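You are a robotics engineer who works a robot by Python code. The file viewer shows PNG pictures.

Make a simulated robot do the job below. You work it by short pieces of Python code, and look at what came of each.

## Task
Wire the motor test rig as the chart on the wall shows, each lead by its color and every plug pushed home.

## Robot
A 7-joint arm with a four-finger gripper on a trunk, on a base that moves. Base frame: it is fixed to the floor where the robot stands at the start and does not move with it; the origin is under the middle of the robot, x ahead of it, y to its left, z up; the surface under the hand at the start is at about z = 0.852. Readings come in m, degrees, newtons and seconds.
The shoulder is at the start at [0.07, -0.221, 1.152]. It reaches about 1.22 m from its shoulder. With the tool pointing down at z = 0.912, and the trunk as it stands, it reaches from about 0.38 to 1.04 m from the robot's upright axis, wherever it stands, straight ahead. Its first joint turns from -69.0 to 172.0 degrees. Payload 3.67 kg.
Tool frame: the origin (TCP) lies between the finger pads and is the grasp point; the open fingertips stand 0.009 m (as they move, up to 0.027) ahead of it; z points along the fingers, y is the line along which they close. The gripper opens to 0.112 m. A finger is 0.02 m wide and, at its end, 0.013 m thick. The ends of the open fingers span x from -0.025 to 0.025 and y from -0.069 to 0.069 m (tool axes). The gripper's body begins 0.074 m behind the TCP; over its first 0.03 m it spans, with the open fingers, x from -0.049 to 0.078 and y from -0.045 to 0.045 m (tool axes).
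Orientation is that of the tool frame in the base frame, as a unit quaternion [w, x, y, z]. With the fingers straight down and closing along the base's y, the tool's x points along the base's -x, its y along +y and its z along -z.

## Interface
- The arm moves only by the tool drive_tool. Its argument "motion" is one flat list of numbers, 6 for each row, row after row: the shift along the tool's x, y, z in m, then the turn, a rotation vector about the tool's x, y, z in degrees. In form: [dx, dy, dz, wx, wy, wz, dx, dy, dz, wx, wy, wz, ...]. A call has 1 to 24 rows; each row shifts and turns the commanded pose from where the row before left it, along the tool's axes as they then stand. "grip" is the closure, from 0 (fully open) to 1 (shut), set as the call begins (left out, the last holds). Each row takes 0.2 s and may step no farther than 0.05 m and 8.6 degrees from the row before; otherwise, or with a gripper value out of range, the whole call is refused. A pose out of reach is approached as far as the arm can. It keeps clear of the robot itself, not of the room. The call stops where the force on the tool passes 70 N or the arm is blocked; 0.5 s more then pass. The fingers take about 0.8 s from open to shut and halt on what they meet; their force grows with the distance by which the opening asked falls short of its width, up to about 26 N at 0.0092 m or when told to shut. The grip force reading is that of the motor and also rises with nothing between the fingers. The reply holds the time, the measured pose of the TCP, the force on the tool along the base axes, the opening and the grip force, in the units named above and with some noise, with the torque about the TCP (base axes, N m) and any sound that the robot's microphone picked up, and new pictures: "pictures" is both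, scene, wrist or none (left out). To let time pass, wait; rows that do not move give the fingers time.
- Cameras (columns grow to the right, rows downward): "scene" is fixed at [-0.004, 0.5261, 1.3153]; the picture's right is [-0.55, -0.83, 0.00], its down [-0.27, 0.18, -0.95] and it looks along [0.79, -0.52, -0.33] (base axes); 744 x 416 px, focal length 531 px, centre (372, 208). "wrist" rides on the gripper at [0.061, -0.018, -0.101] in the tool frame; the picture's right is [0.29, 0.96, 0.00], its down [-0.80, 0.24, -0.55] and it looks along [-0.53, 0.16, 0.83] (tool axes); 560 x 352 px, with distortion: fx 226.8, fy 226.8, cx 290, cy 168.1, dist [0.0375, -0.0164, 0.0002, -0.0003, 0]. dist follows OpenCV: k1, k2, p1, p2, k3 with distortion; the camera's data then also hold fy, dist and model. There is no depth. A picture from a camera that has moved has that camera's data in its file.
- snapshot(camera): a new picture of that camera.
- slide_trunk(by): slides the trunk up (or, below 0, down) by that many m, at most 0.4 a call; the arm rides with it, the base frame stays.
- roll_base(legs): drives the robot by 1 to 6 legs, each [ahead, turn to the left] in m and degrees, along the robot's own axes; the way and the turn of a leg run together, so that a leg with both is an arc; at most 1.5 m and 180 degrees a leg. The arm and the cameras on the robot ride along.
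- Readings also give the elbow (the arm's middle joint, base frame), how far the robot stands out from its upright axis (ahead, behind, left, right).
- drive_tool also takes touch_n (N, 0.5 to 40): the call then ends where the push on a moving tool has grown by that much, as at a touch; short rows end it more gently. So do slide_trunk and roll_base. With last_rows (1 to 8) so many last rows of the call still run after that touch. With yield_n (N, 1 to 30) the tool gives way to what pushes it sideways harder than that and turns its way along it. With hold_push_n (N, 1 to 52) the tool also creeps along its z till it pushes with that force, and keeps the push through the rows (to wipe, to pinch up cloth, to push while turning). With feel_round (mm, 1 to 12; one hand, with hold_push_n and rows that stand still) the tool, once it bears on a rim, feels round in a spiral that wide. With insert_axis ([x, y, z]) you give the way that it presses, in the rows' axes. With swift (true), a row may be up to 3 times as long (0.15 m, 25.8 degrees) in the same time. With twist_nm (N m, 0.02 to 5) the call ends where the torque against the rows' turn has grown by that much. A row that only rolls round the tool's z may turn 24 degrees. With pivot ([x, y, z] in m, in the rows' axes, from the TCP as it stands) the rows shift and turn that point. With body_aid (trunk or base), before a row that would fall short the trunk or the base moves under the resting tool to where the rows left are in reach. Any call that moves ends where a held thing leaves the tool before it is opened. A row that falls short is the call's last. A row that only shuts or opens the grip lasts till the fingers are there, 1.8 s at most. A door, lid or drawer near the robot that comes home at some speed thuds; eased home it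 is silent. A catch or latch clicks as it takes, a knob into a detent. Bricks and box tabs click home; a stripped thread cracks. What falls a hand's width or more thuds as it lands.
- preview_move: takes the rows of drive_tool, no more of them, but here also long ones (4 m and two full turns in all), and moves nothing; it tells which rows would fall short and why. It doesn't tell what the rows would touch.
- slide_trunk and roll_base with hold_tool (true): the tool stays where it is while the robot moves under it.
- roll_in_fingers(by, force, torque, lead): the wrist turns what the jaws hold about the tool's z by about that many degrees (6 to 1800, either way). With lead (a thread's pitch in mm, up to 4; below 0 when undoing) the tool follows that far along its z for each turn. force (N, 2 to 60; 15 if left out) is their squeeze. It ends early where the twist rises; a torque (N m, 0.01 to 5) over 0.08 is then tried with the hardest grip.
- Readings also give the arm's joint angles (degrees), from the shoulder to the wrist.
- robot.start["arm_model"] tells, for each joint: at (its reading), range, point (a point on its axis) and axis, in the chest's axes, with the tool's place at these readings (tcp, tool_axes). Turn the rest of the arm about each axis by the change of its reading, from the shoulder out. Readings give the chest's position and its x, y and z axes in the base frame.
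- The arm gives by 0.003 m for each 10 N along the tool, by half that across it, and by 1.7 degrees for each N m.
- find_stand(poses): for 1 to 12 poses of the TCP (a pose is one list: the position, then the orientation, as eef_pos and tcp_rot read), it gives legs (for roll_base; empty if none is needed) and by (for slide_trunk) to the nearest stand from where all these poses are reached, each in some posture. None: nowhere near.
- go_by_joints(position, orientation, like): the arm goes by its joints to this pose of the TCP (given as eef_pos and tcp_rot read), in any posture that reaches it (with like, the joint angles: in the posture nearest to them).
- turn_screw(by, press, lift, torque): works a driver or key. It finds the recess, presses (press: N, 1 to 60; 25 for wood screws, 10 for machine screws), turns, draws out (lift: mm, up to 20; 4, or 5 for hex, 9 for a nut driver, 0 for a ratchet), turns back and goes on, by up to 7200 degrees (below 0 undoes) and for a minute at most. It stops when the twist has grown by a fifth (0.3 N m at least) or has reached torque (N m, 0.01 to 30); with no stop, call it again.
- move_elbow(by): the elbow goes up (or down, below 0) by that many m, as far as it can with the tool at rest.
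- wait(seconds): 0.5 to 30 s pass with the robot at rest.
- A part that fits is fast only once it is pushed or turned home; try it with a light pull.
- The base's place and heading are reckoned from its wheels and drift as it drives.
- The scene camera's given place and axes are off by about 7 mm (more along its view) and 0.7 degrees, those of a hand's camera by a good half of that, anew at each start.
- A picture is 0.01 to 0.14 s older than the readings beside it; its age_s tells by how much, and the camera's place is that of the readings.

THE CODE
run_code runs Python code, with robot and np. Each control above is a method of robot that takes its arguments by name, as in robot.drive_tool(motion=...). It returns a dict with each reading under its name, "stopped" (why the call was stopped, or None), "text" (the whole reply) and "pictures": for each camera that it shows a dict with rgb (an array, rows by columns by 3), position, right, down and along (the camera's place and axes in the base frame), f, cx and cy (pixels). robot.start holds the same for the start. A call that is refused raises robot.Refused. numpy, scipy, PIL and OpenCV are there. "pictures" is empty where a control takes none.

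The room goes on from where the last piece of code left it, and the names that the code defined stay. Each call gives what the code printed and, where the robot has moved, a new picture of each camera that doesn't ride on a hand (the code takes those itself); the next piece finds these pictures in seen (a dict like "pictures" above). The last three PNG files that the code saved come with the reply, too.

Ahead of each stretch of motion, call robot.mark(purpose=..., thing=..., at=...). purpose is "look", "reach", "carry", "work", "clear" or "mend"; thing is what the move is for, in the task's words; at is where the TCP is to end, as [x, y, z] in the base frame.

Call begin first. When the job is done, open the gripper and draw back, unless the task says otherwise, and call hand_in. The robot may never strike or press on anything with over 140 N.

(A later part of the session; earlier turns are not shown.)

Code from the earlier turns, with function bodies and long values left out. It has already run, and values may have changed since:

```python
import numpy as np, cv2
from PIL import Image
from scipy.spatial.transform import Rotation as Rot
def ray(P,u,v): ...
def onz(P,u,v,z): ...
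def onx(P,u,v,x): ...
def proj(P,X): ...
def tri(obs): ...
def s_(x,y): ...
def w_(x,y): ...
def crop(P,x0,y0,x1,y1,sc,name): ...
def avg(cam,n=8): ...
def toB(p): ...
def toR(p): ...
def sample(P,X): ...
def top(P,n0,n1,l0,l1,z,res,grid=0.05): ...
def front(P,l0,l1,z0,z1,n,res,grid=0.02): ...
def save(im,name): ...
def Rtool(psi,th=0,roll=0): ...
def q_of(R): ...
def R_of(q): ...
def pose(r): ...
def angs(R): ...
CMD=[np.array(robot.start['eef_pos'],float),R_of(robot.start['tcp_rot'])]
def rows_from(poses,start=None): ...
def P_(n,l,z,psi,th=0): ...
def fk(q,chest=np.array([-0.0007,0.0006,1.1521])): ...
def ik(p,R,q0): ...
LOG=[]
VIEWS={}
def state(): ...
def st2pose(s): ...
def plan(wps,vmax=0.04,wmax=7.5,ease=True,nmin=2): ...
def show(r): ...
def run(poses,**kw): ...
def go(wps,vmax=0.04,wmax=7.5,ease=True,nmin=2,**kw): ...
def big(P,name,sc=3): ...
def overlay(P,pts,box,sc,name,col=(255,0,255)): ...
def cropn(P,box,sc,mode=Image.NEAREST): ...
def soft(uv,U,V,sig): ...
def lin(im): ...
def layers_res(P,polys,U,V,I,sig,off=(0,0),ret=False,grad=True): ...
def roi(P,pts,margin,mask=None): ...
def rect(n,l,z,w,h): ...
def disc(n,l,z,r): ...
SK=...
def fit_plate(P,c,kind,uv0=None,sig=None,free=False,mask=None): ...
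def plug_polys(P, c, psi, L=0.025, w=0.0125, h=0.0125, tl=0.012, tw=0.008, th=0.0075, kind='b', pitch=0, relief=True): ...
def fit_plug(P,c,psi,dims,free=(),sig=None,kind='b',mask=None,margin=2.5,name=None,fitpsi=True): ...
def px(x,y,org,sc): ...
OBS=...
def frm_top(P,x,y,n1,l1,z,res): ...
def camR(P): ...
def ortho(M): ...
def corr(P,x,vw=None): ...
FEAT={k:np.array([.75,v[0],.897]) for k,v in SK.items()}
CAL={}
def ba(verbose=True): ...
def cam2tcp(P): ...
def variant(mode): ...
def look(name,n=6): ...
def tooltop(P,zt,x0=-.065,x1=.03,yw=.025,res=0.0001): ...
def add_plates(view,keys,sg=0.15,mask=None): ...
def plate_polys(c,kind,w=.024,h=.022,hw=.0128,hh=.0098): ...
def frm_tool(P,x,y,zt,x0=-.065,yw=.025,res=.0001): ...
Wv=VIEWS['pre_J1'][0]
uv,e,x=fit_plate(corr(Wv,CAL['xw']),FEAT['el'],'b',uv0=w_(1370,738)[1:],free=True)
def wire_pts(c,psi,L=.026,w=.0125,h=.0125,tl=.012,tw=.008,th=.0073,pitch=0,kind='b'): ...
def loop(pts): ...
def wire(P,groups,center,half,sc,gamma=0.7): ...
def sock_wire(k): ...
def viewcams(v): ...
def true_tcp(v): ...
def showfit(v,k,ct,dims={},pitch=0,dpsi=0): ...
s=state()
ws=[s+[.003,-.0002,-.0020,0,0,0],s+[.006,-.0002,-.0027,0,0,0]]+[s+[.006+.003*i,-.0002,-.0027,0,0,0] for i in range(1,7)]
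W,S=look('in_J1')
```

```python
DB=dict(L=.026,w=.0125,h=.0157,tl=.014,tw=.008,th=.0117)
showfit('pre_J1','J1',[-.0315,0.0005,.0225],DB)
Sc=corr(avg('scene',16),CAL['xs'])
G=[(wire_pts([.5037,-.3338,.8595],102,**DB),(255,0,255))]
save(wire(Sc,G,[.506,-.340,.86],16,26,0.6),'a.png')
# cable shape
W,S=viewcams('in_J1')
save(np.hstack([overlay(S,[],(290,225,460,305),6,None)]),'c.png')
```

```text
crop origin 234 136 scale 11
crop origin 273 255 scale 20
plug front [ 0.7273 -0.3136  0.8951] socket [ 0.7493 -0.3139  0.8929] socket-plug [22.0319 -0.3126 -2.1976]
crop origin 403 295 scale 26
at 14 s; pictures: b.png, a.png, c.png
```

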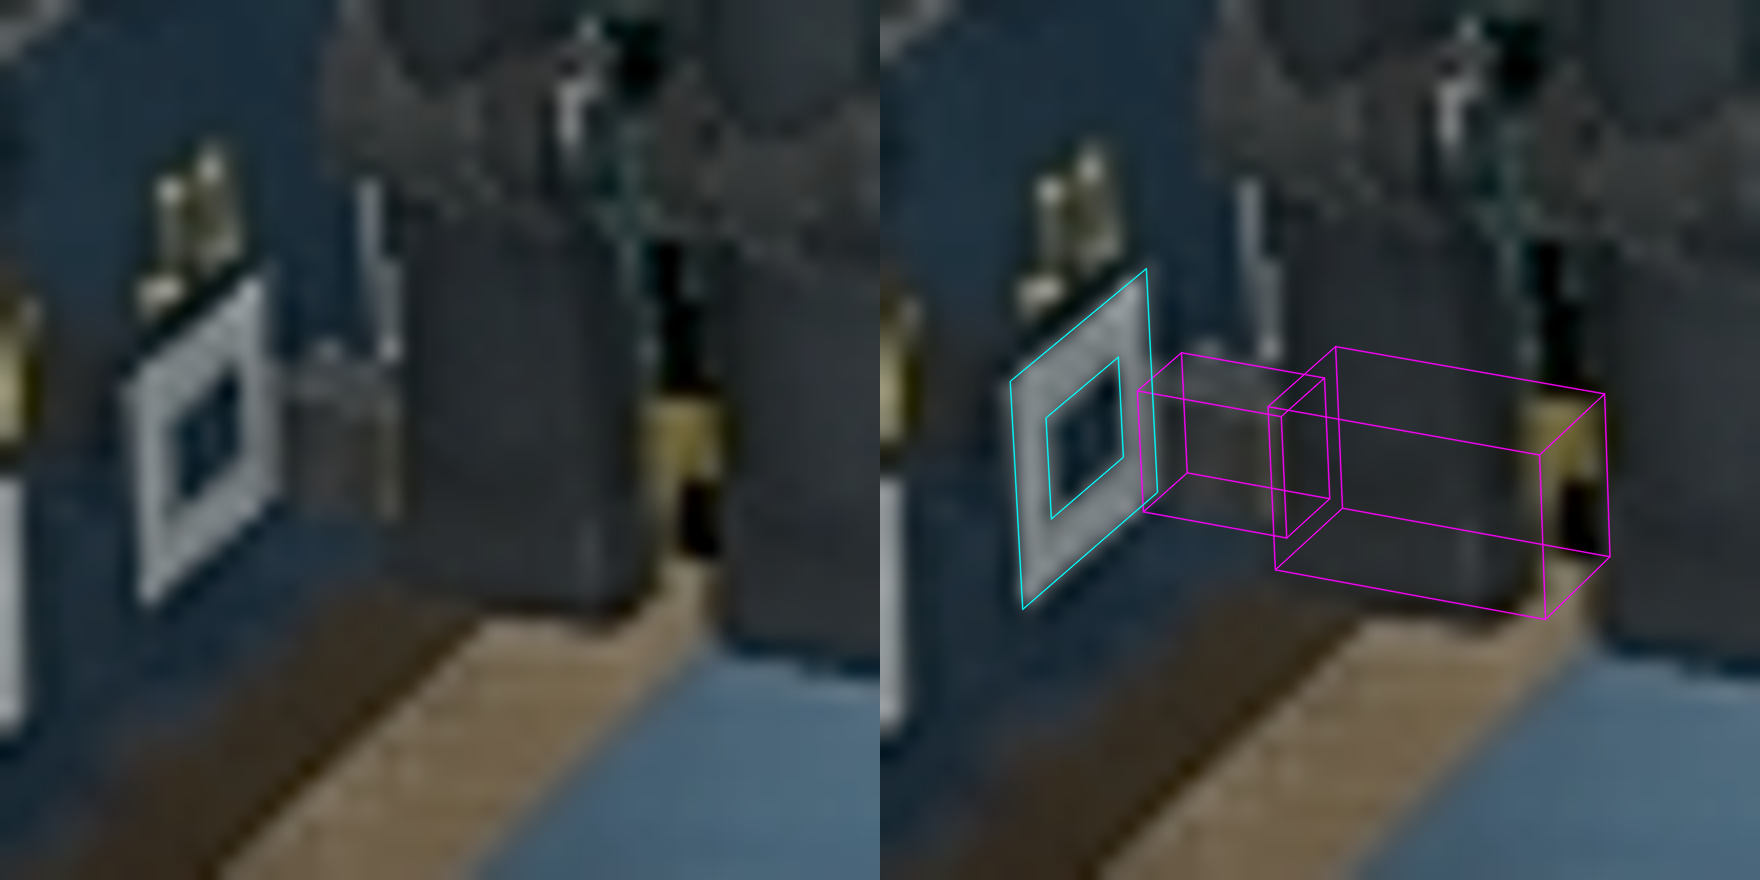

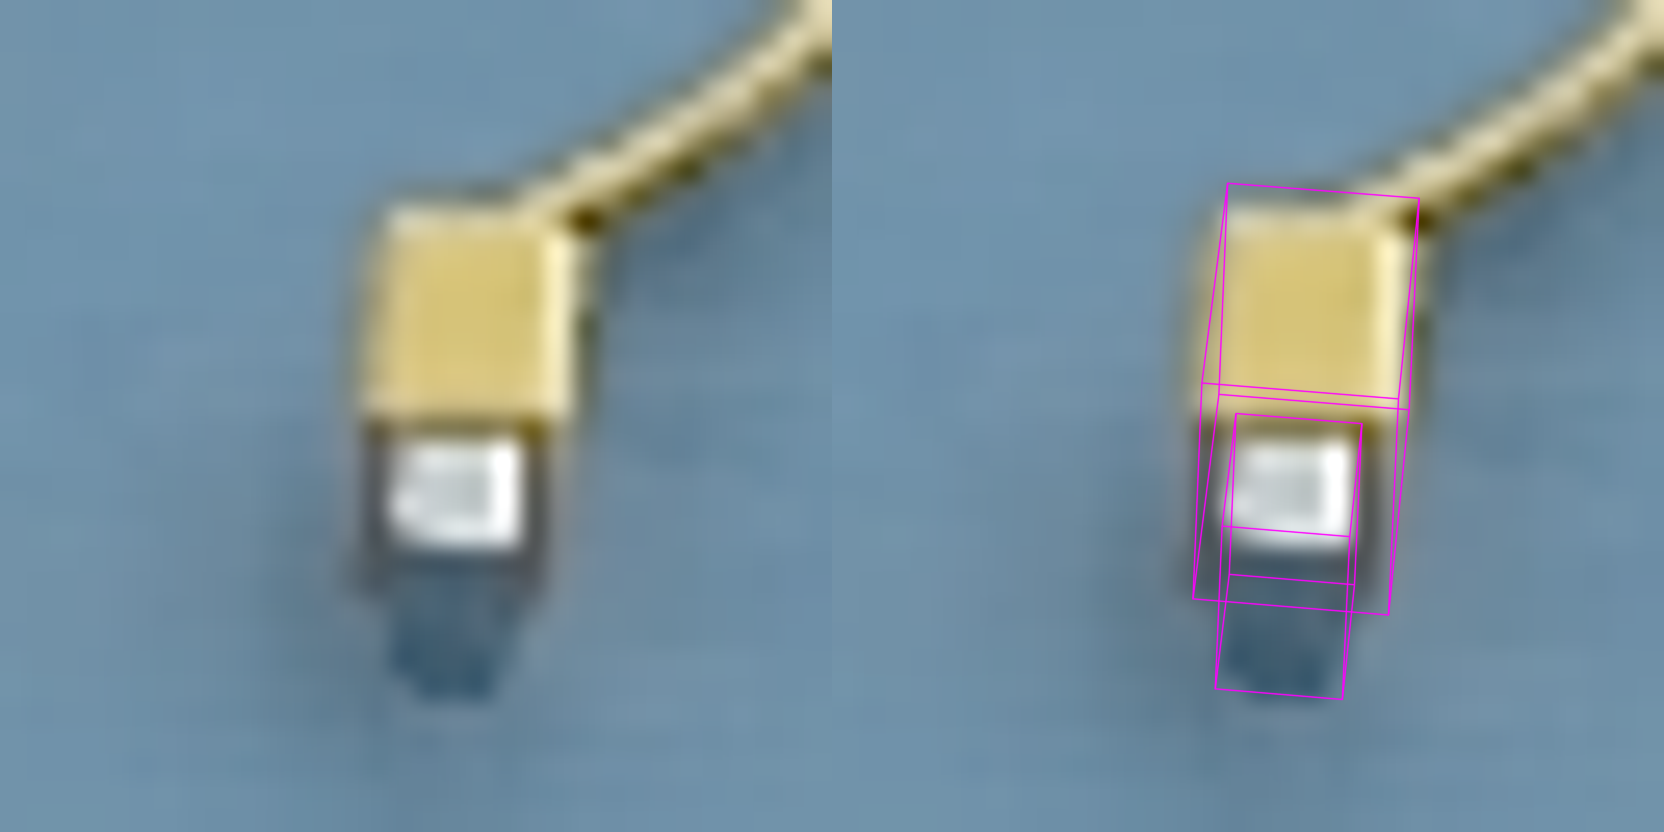

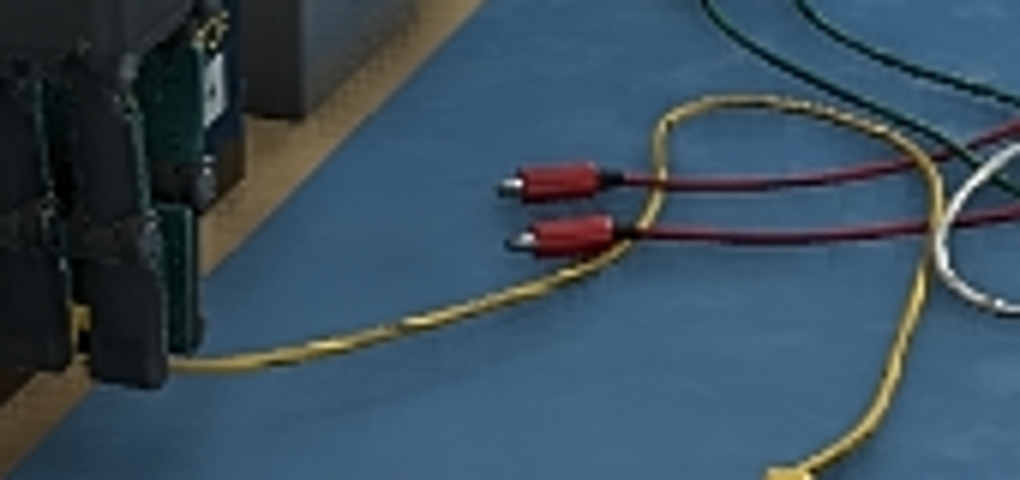

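```python
r=robot.drive_tool(motion=[0.0]*12,hold_push_n=12,feel_round=2.5,insert_axis=[-1,0,0]); LOG.append(r); CMD[0],CMD[1]=pose(r)
print(r['text']); show(r)
DB=dict(L=.026,w=.013,h=.0145,tl=.014,tw=.008,th=.0117)
W,S=look('feel_J1')
showfit('feel_J1','J1',[-.032,0.0005,.0225],DB)
```

```text
time_s: 31.2
eef_pos: [0.7522, 0.171, 0.915]
tcp_rot: [0.003, -0.318, 0.948, -0.007]
ft_force: [-5.0, -5.9, 0.6]
mean force: [-6.31, -5.0, 0.43]
wrist_torque: [-0.11, 0.1, -0.08]
finger_gap: 0.0133
grasp_force: 26.1
joint angles: [129.4, -14.4, 30.0, 85.0, -21.4, -46.3, 7.8]
elbow: [0.4754, -0.0755, 1.4454]
joints allow a turn about the tool's z of: [20.0, -200.0]
the tool went since the first touch: [0.0001, 0.0014, -0.0003]
trunk travel left (down, up): [-0.6, 0.24]
robot x, y, heading: [-0.0024, -0.0016, 0.2]
stands out: [0.82, 0.28, 0.3, 0.304]
chest position: [0.0008, -0.0015, 1.1505]
chest axes: [[1.0, -0.0003, 0.0], [0.0003, 1.0, 0.001], [0.0, -0.001, 1.0]]
t 31.2 rig [ 0.7045 -0.3143  0.915 ] ang [ 0.24  0.07 -0.87] F [-7.5 -1.7  0.6] T [-0.03  0.15 -0.08] gap 0.0133 26.1 stop None
camTCP [ 0.7039 -0.3141  0.9151] [ 0.45 -0.01 -0.77] cmd [ 0.7045 -0.3143  0.915   0.2368  0.0708 -0.8699]
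crop origin 234 137 scale 11
crop origin 269 256 scale 20
plug front [ 0.7359 -0.3136  0.8926] socket [ 0.7493 -0.3139  0.8929] socket-plug [13.4632 -0.306   0.3222]
at 31 s; pictures: scene, a.png, b.png
```

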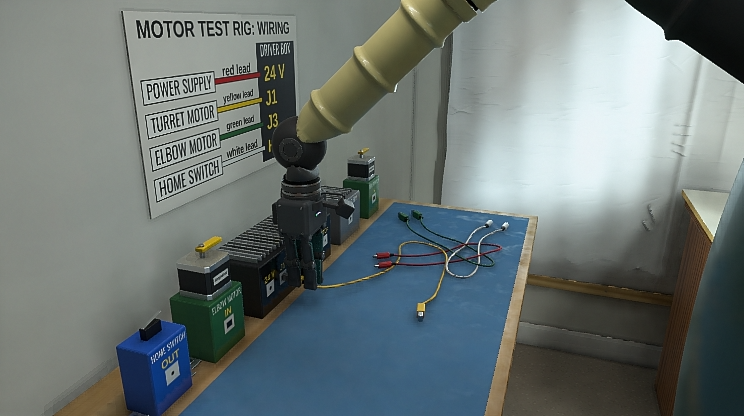

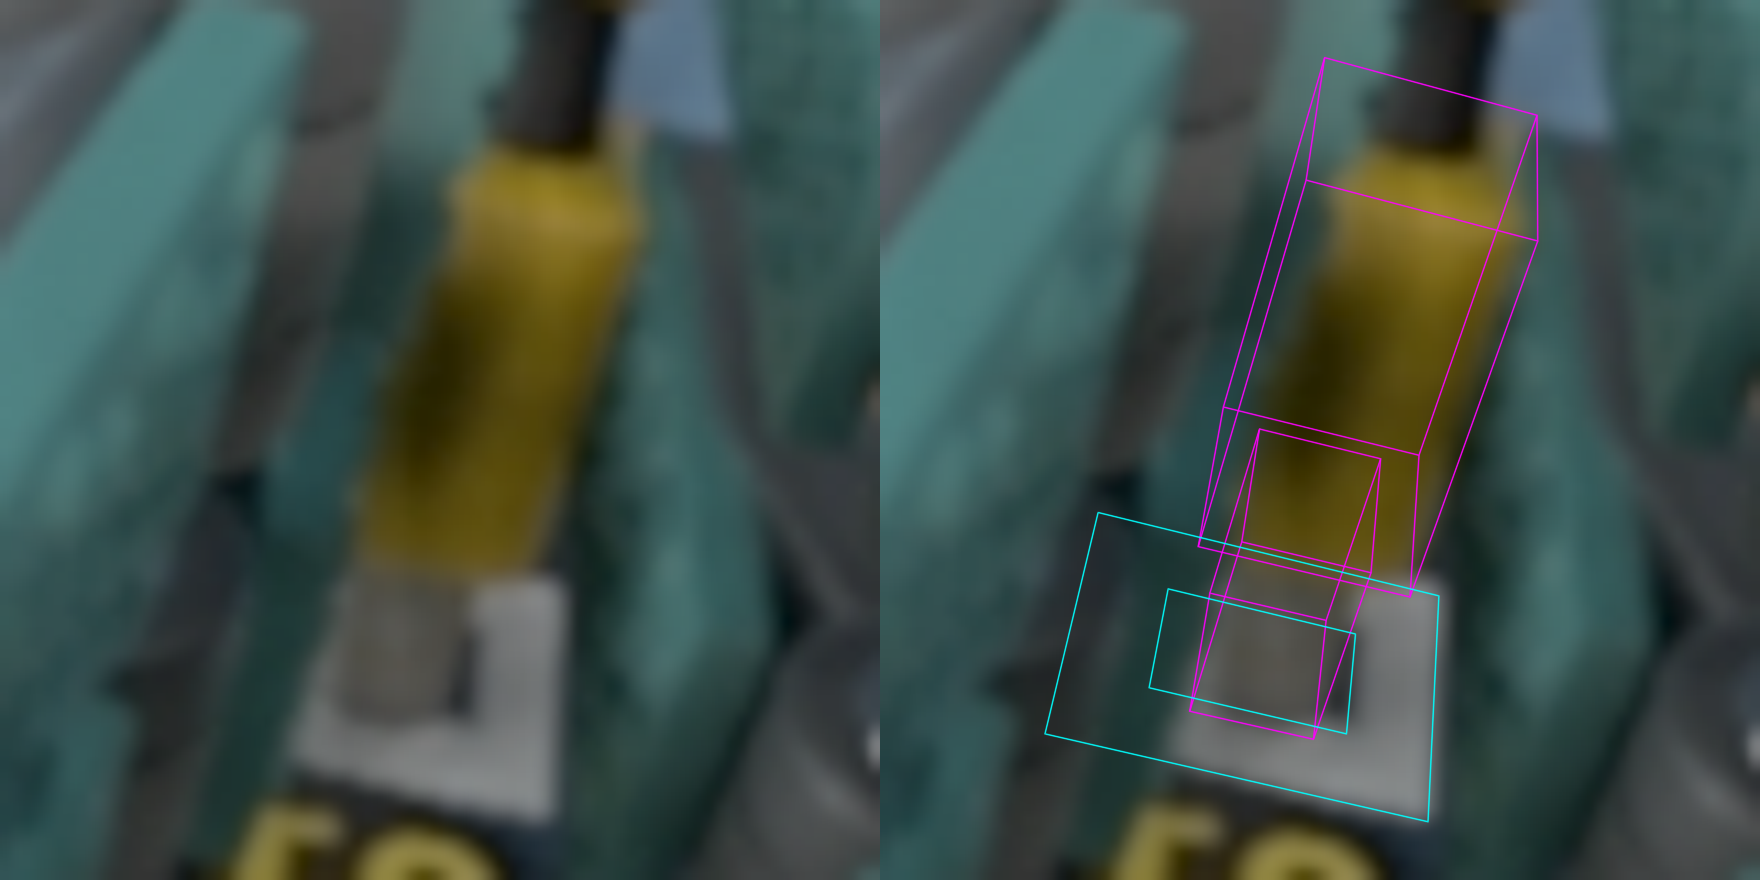

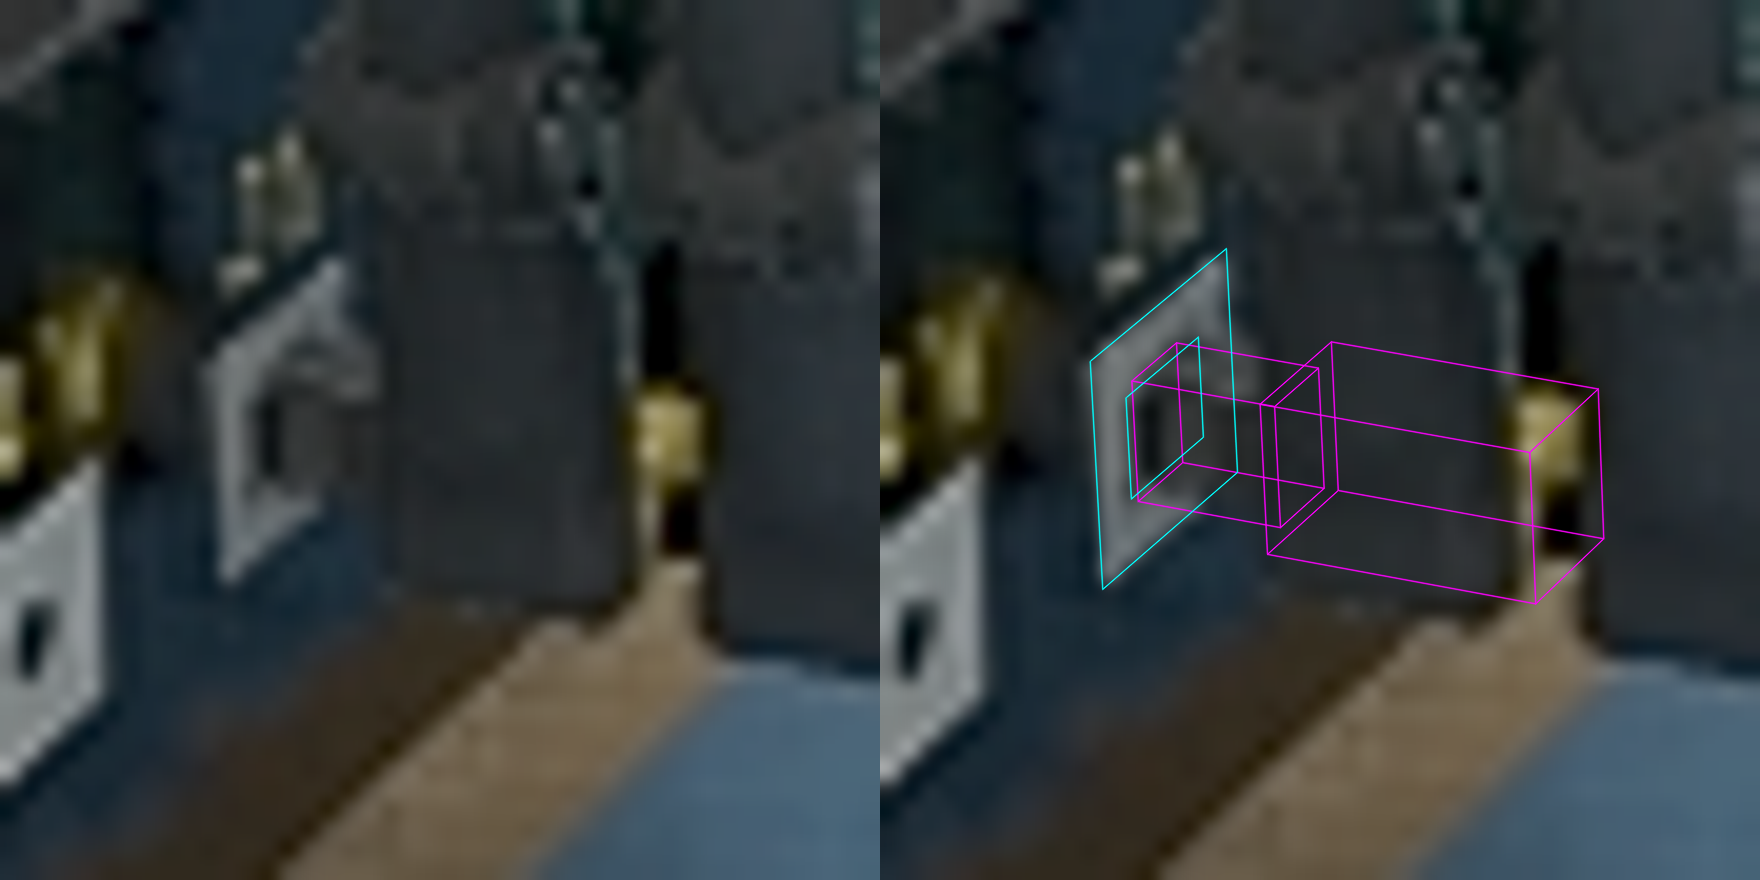

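```python
def gripv(gap): return float(np.clip(1-gap/0.1125,0,1))
robot.mark(purpose='mend',thing='yellow plug: lay it down to roll it a quarter turn',at=list(map(float,toB([.665,-.303,.883]))))
r=go([[.688,-.313,.914,0.4,0],[.668,-.304,.897,0.4,0],[.665,-.303,.887,0.4,0]],vmax=0.018)
s=state()
r=run([st2pose(s+[0,0,-.002*i,0,0,0]) for i in (1,2,3,4)],touch_n=2.5)
W,S=look('down_y2')
showfit('down_y2',None,[-.032,0.0005,.0225],DB)
```

```text
['joint angles: [130.6, -14.2, 29.6, 91.9, -21.4, -40.5, 9.0]', "joints allow a turn about the tool's z of: [20.0, -210.0]"]
t 32.6 rig [ 0.666  -0.3003  0.8873] ang [0.49 0.   0.  ] F [-0.9  0.5  0.1] T [ 0.   -0.01  0.03] gap 0.0133 25.7 stop None
time_s: 34.0
eef_pos: [0.7138, 0.1589, 0.8826]
tcp_rot: [0.0, -0.32, 0.947, 0.0]
ft_force: [-0.4, 0.5, 0.7]
wrist_torque: [0.0, -0.02, 0.0]
finger_gap: 0.0133
grasp_force: 25.6
joint angles: [130.1, -14.4, 29.3, 91.8, -21.4, -40.1, 9.0]
elbow: [0.4733, -0.074, 1.452]
joints allow a turn about the tool's z of: [20.0, -210.0]
trunk travel left (down, up): [-0.6, 0.24]
robot x, y, heading: [-0.0024, -0.0016, 0.2]
stands out: [0.783, 0.28, 0.3, 0.303]
chest position: [0.0007, -0.0008, 1.1519]
chest axes: [[1.0, 0.0, -0.0001], [0.0, 1.0, 0.0001], [0.0001, -0.0001, 1.0]]
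stopped in row 4: the force on the tool changed by as much as was asked; the commanded pose now lies on the row's line, as far along as the tool got
t 34.0 rig [ 0.6665 -0.3009  0.8826] ang [0.49 0.   0.  ] F [-0.   0.6  0.7] T [-0.01 -0.02  0.  ] gap 0.0133 25.6 stop stopped in row 4: the force on the tool changed by as much as was asked; the commanded pose now lies on the row's line, as far along as the tool got
camTCP [ 0.6647 -0.3005  0.8836] [ 0.64  0.09 -0.03] cmd [ 0.6665 -0.3009  0.8826  0.4912  0.      0.    ]
crop origin 234 137 scale 11
crop origin 286 279 scale 20
at 34 s; pictures: scene, a.png, b.png
```

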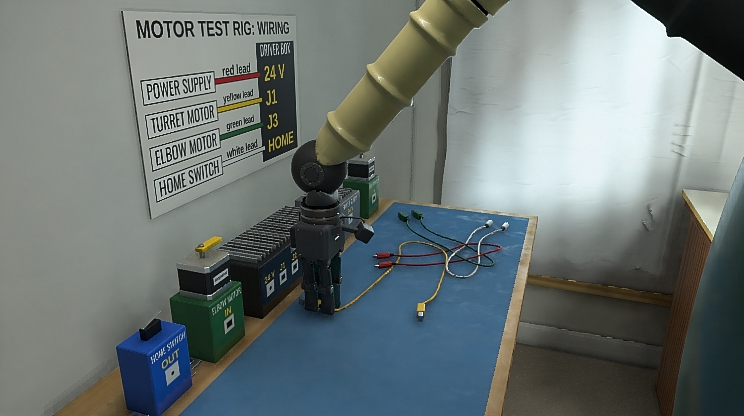

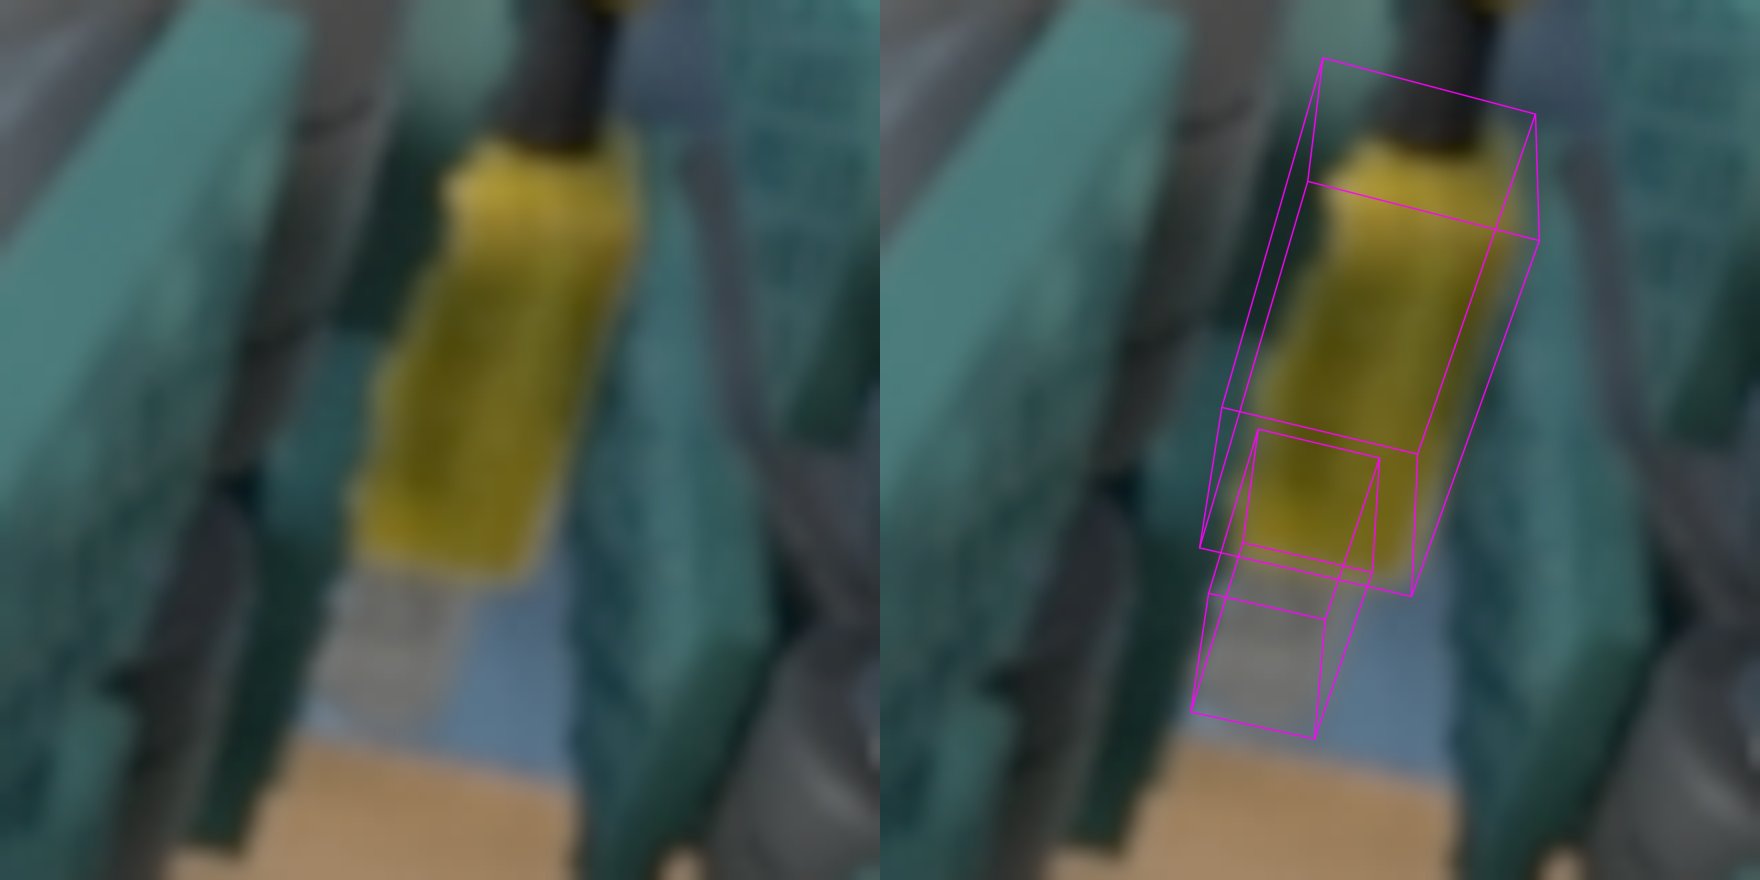

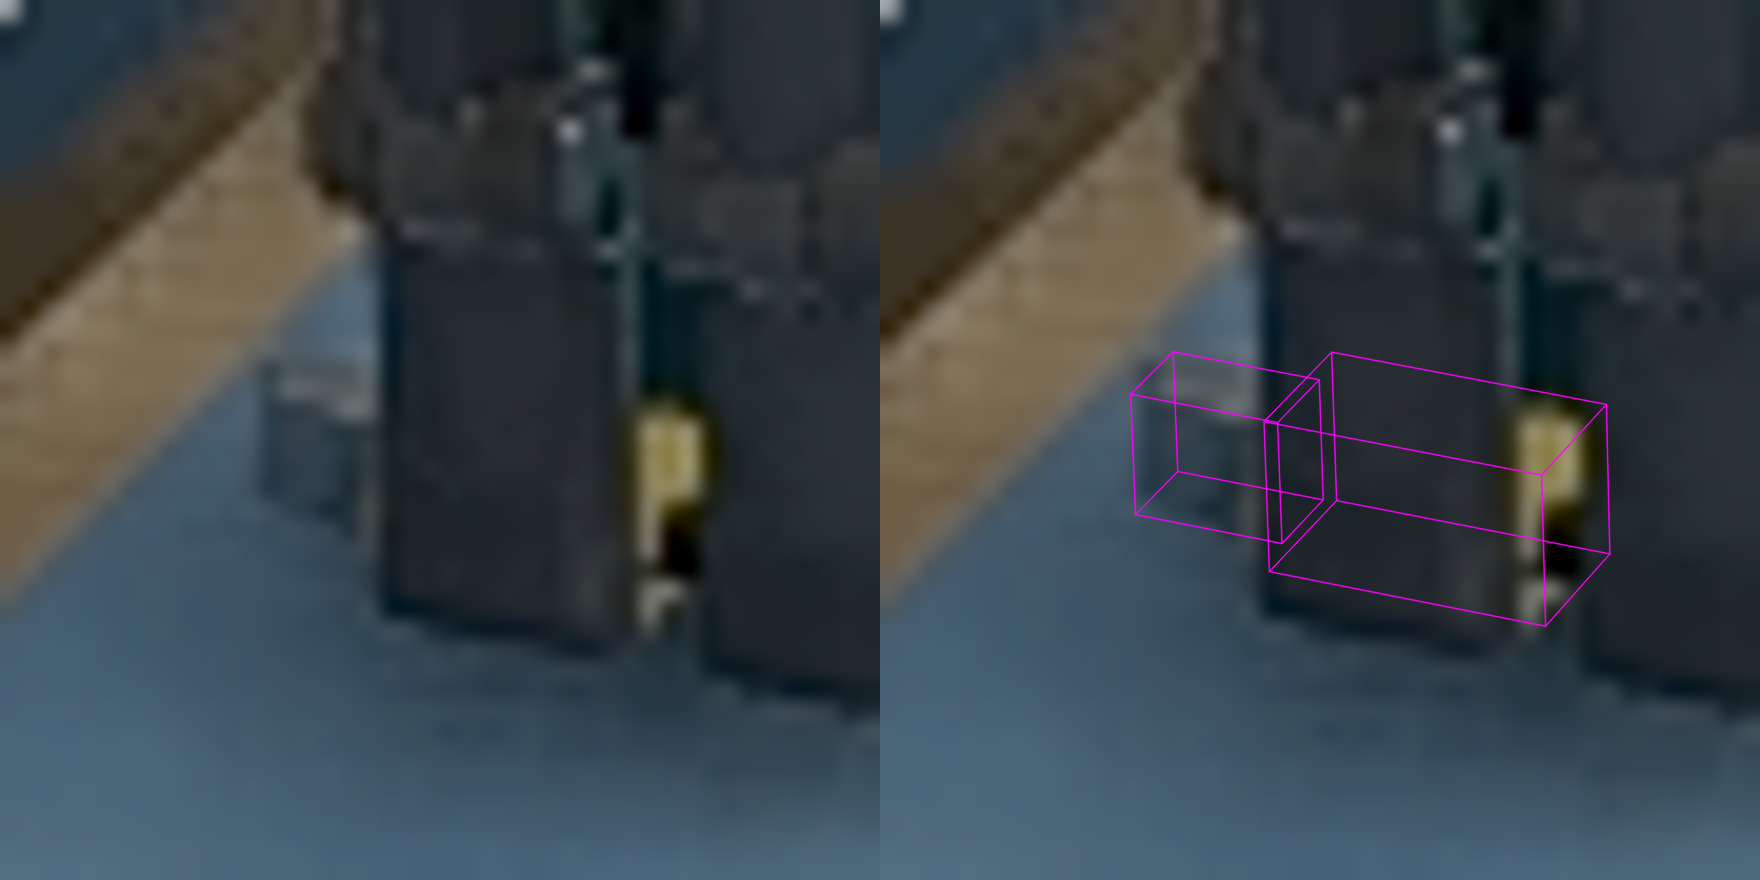

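```python
s=state(); s[3:]=[0.4,0,0]; Y2S=s.copy()
ws=[s+[0,0,.0005,0,0,0],s+[0,0,.004,0,0,0],s+[0,.002,.011,0,0,0],s+[0,.006,.016,0,0,0],s+[0,.0123,.0165,0,0,0]]
r=run([st2pose(w) for w in ws],grip=gripv(.026))
W,S=look('over_y2')
save(tooltop(W,toR(W['tcp'][0])[2]-0.8676,yw=.035),'a.png'); overlay(S,[],(275,260,345,325),14,'b.png'); big(W,'w.png')
```

```text
['joint angles: [131.6, -14.7, 30.3, 92.1, -20.7, -41.0, 9.4]', "joints allow a turn about the tool's z of: [10.0, -210.0]"]
t 35.5 rig [ 0.6665 -0.2903  0.8977] ang [0.49 0.   0.  ] F [ 0.1 -0.3 -0.3] T [ 0.    0.   -0.01] gap 0.0261 0.1 stop None
camTCP [ 0.6661 -0.2893  0.8974] [0.57 0.05 0.03] cmd [ 0.6665 -0.2886  0.8991  0.4     0.      0.    ]
at 35 s; pictures: scene, a.png, b.png, w.png
```

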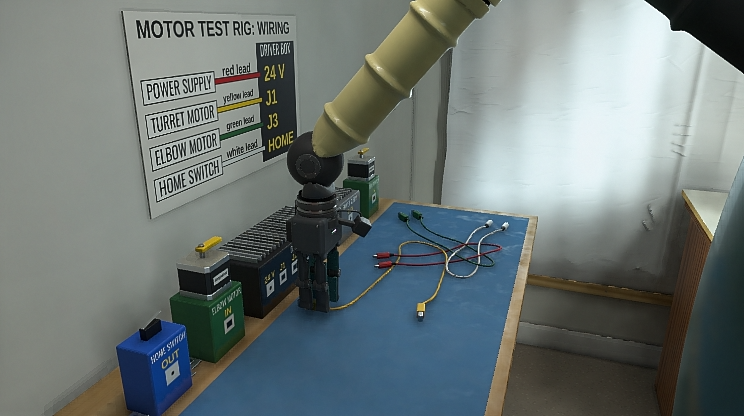

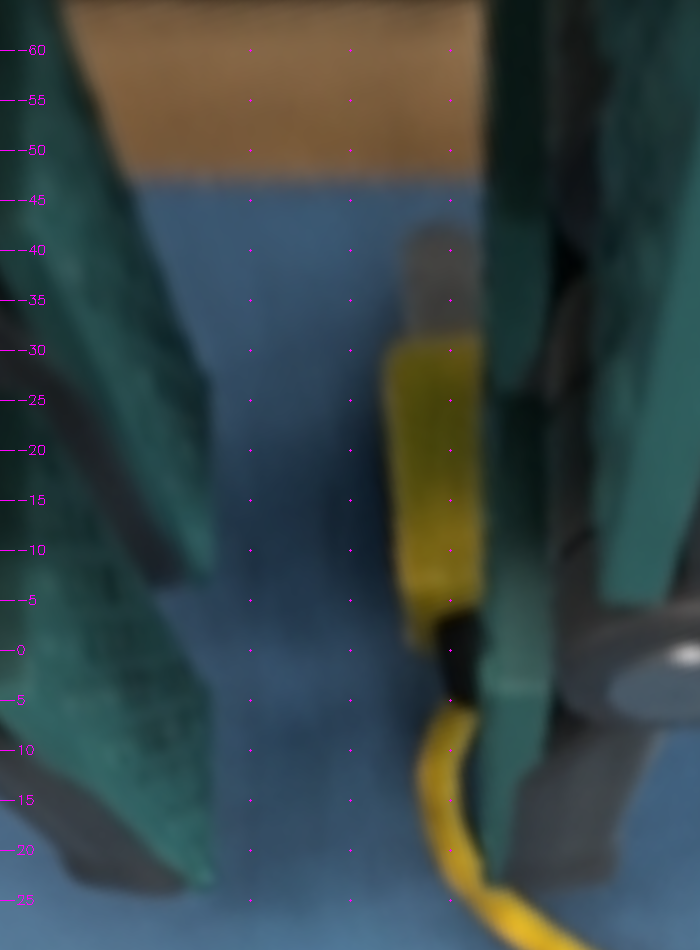

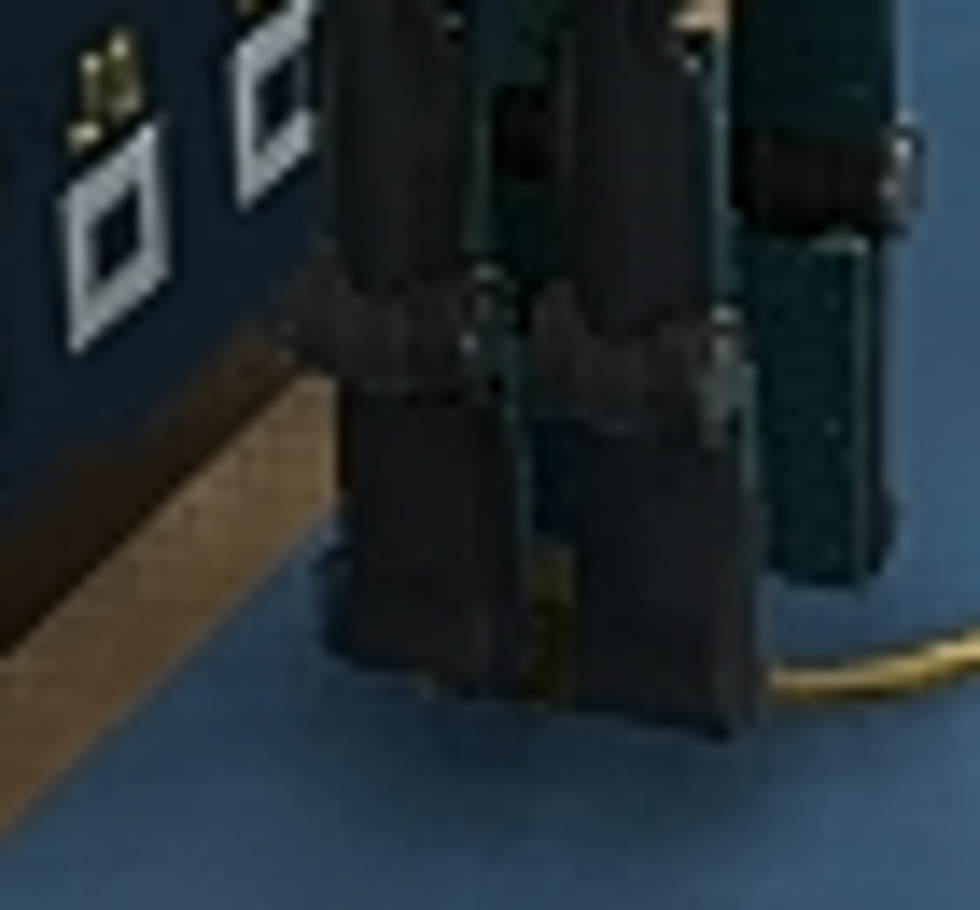

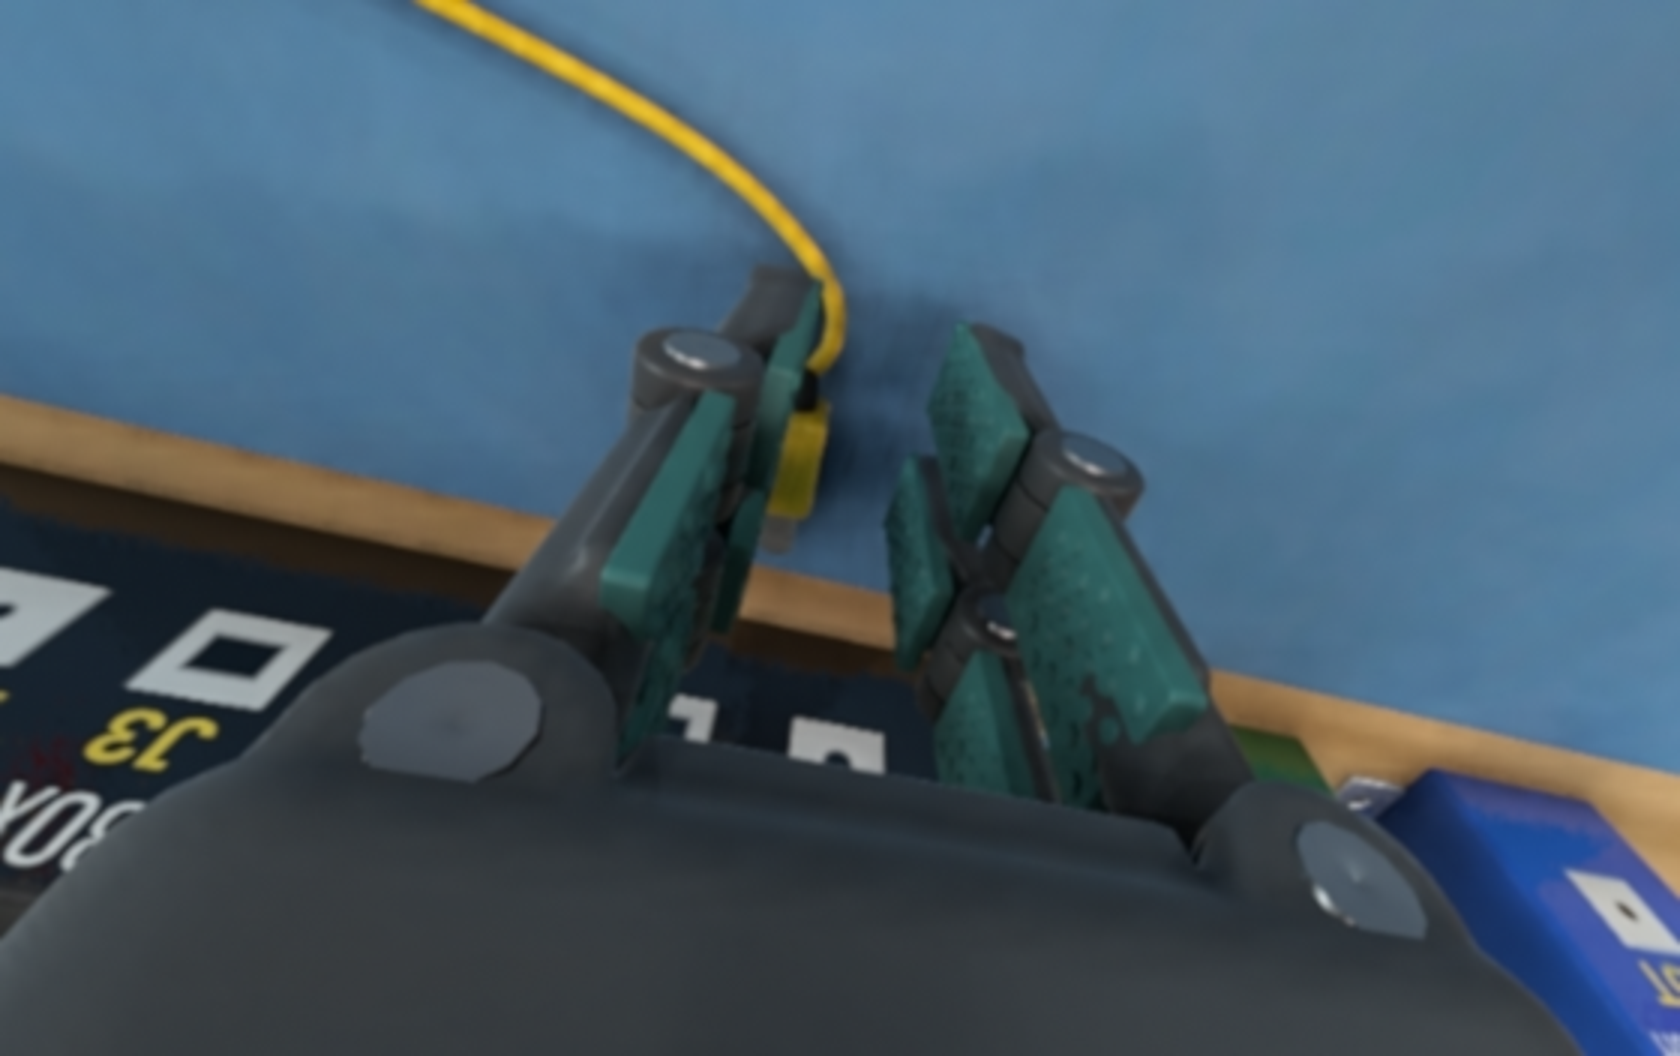

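```python
s=state()
r=run([st2pose(s+[0,min(.0015*i,.0015),-.002*i,0,0,0]) for i in (1,2,3,4,5)],touch_n=2.5)
def arc_steps(lost=.002,amax=86,n=10):
    al=np.radians(np.linspace(0,amax,n)); rho=.0155; a0=np.radians(-18)
    u=rho*(np.sin(al+a0)-np.sin(a0))+lost; z=rho*(np.cos(al+a0)-np.cos(a0))
    return np.stack([u,z],1)
if r['stopped'] and abs(toR(pose(r)[0])[2]-.8943)<.003:
    s=state(); s[3:]=[.4,0,0]
    r=run([st2pose(s+[0,-u,z,0,0,0]) for u,z in arc_steps()],hold_push_n=3)
W,S=look('rolled_y2')
save(tooltop(W,toR(W['tcp'][0])[2]-0.8661,yw=.035),'a.png'); overlay(S,[],(275,260,345,325),14,'b.png'); big(W,'w.png')
```

```text
time_s: 36.6
eef_pos: [0.7062, 0.1688, 0.8954]
tcp_rot: [0.0, -0.32, 0.947, 0.0]
ft_force: [-1.6, -0.2, 1.2]
wrist_torque: [-0.02, -0.04, -0.03]
finger_gap: 0.0261
grasp_force: 0.1
joint angles: [131.5, -14.9, 30.3, 92.1, -20.7, -40.8, 9.5]
elbow: [0.464, -0.0692, 1.4549]
joints allow a turn about the tool's z of: [10.0, -210.0]
trunk travel left (down, up): [-0.6, 0.24]
robot x, y, heading: [-0.0024, -0.0016, 0.2]
stands out: [0.776, 0.28, 0.3, 0.304]
chest position: [0.0007, -0.0008, 1.1519]
chest axes: [[1.0, 0.0, -0.0001], [0.0, 1.0, 0.0001], [0.0001, -0.0001, 1.0]]
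stopped in row 3: the force on the tool changed by as much as was asked; the commanded pose now lies on the row's line, as far along as the tool got
t 36.6 rig [ 0.6663 -0.2884  0.8954] ang [0.49 0.   0.  ] F [-1.4  0.8  1.2] T [-0.04 -0.02 -0.03] gap 0.0261 0.1 stop stopped in row 3: the force on the tool changed by as much as was asked; the commanded pose now lies on the row's line, as far along as the tool got
time_s: 39.1
eef_pos: [0.72, 0.1526, 0.8812]
tcp_rot: [0.0, -0.32, 0.947, 0.0]
ft_force: [0.0, 0.7, 0.7]
wrist_torque: [0.0, -0.01, 0.01]
finger_gap: 0.0261
grasp_force: 0.1
joint angles: [130.0, -14.0, 28.9, 91.6, -21.3, -40.2, 8.2]
elbow: [0.4732, -0.0754, 1.4478]
joints allow a turn about the tool's z of: [20.0, -210.0]
trunk travel left (down, up): [-0.6, 0.24]
robot x, y, heading: [-0.0024, -0.0016, 0.2]
stands out: [0.789, 0.28, 0.3, 0.303]
chest position: [0.0008, -0.0008, 1.1519]
chest axes: [[1.0, 0.0, -0.0001], [0.0, 1.0, 0.0001], [0.0001, -0.0001, 1.0]]
t 39.1 rig [ 0.6677 -0.3097  0.8812] ang [0.49 0.   0.  ] F [0.4 0.6 0.7] T [-0.01 -0.01  0.01] gap 0.0261 0.1 stop None
camTCP [ 0.6673 -0.3088  0.8832] [ 0.57  0.12 -0.02] cmd [ 0.6677 -0.3097  0.8812  0.4912  0.      0.    ]
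at 39 s; pictures: scene, a.png, b.png, w.png
```

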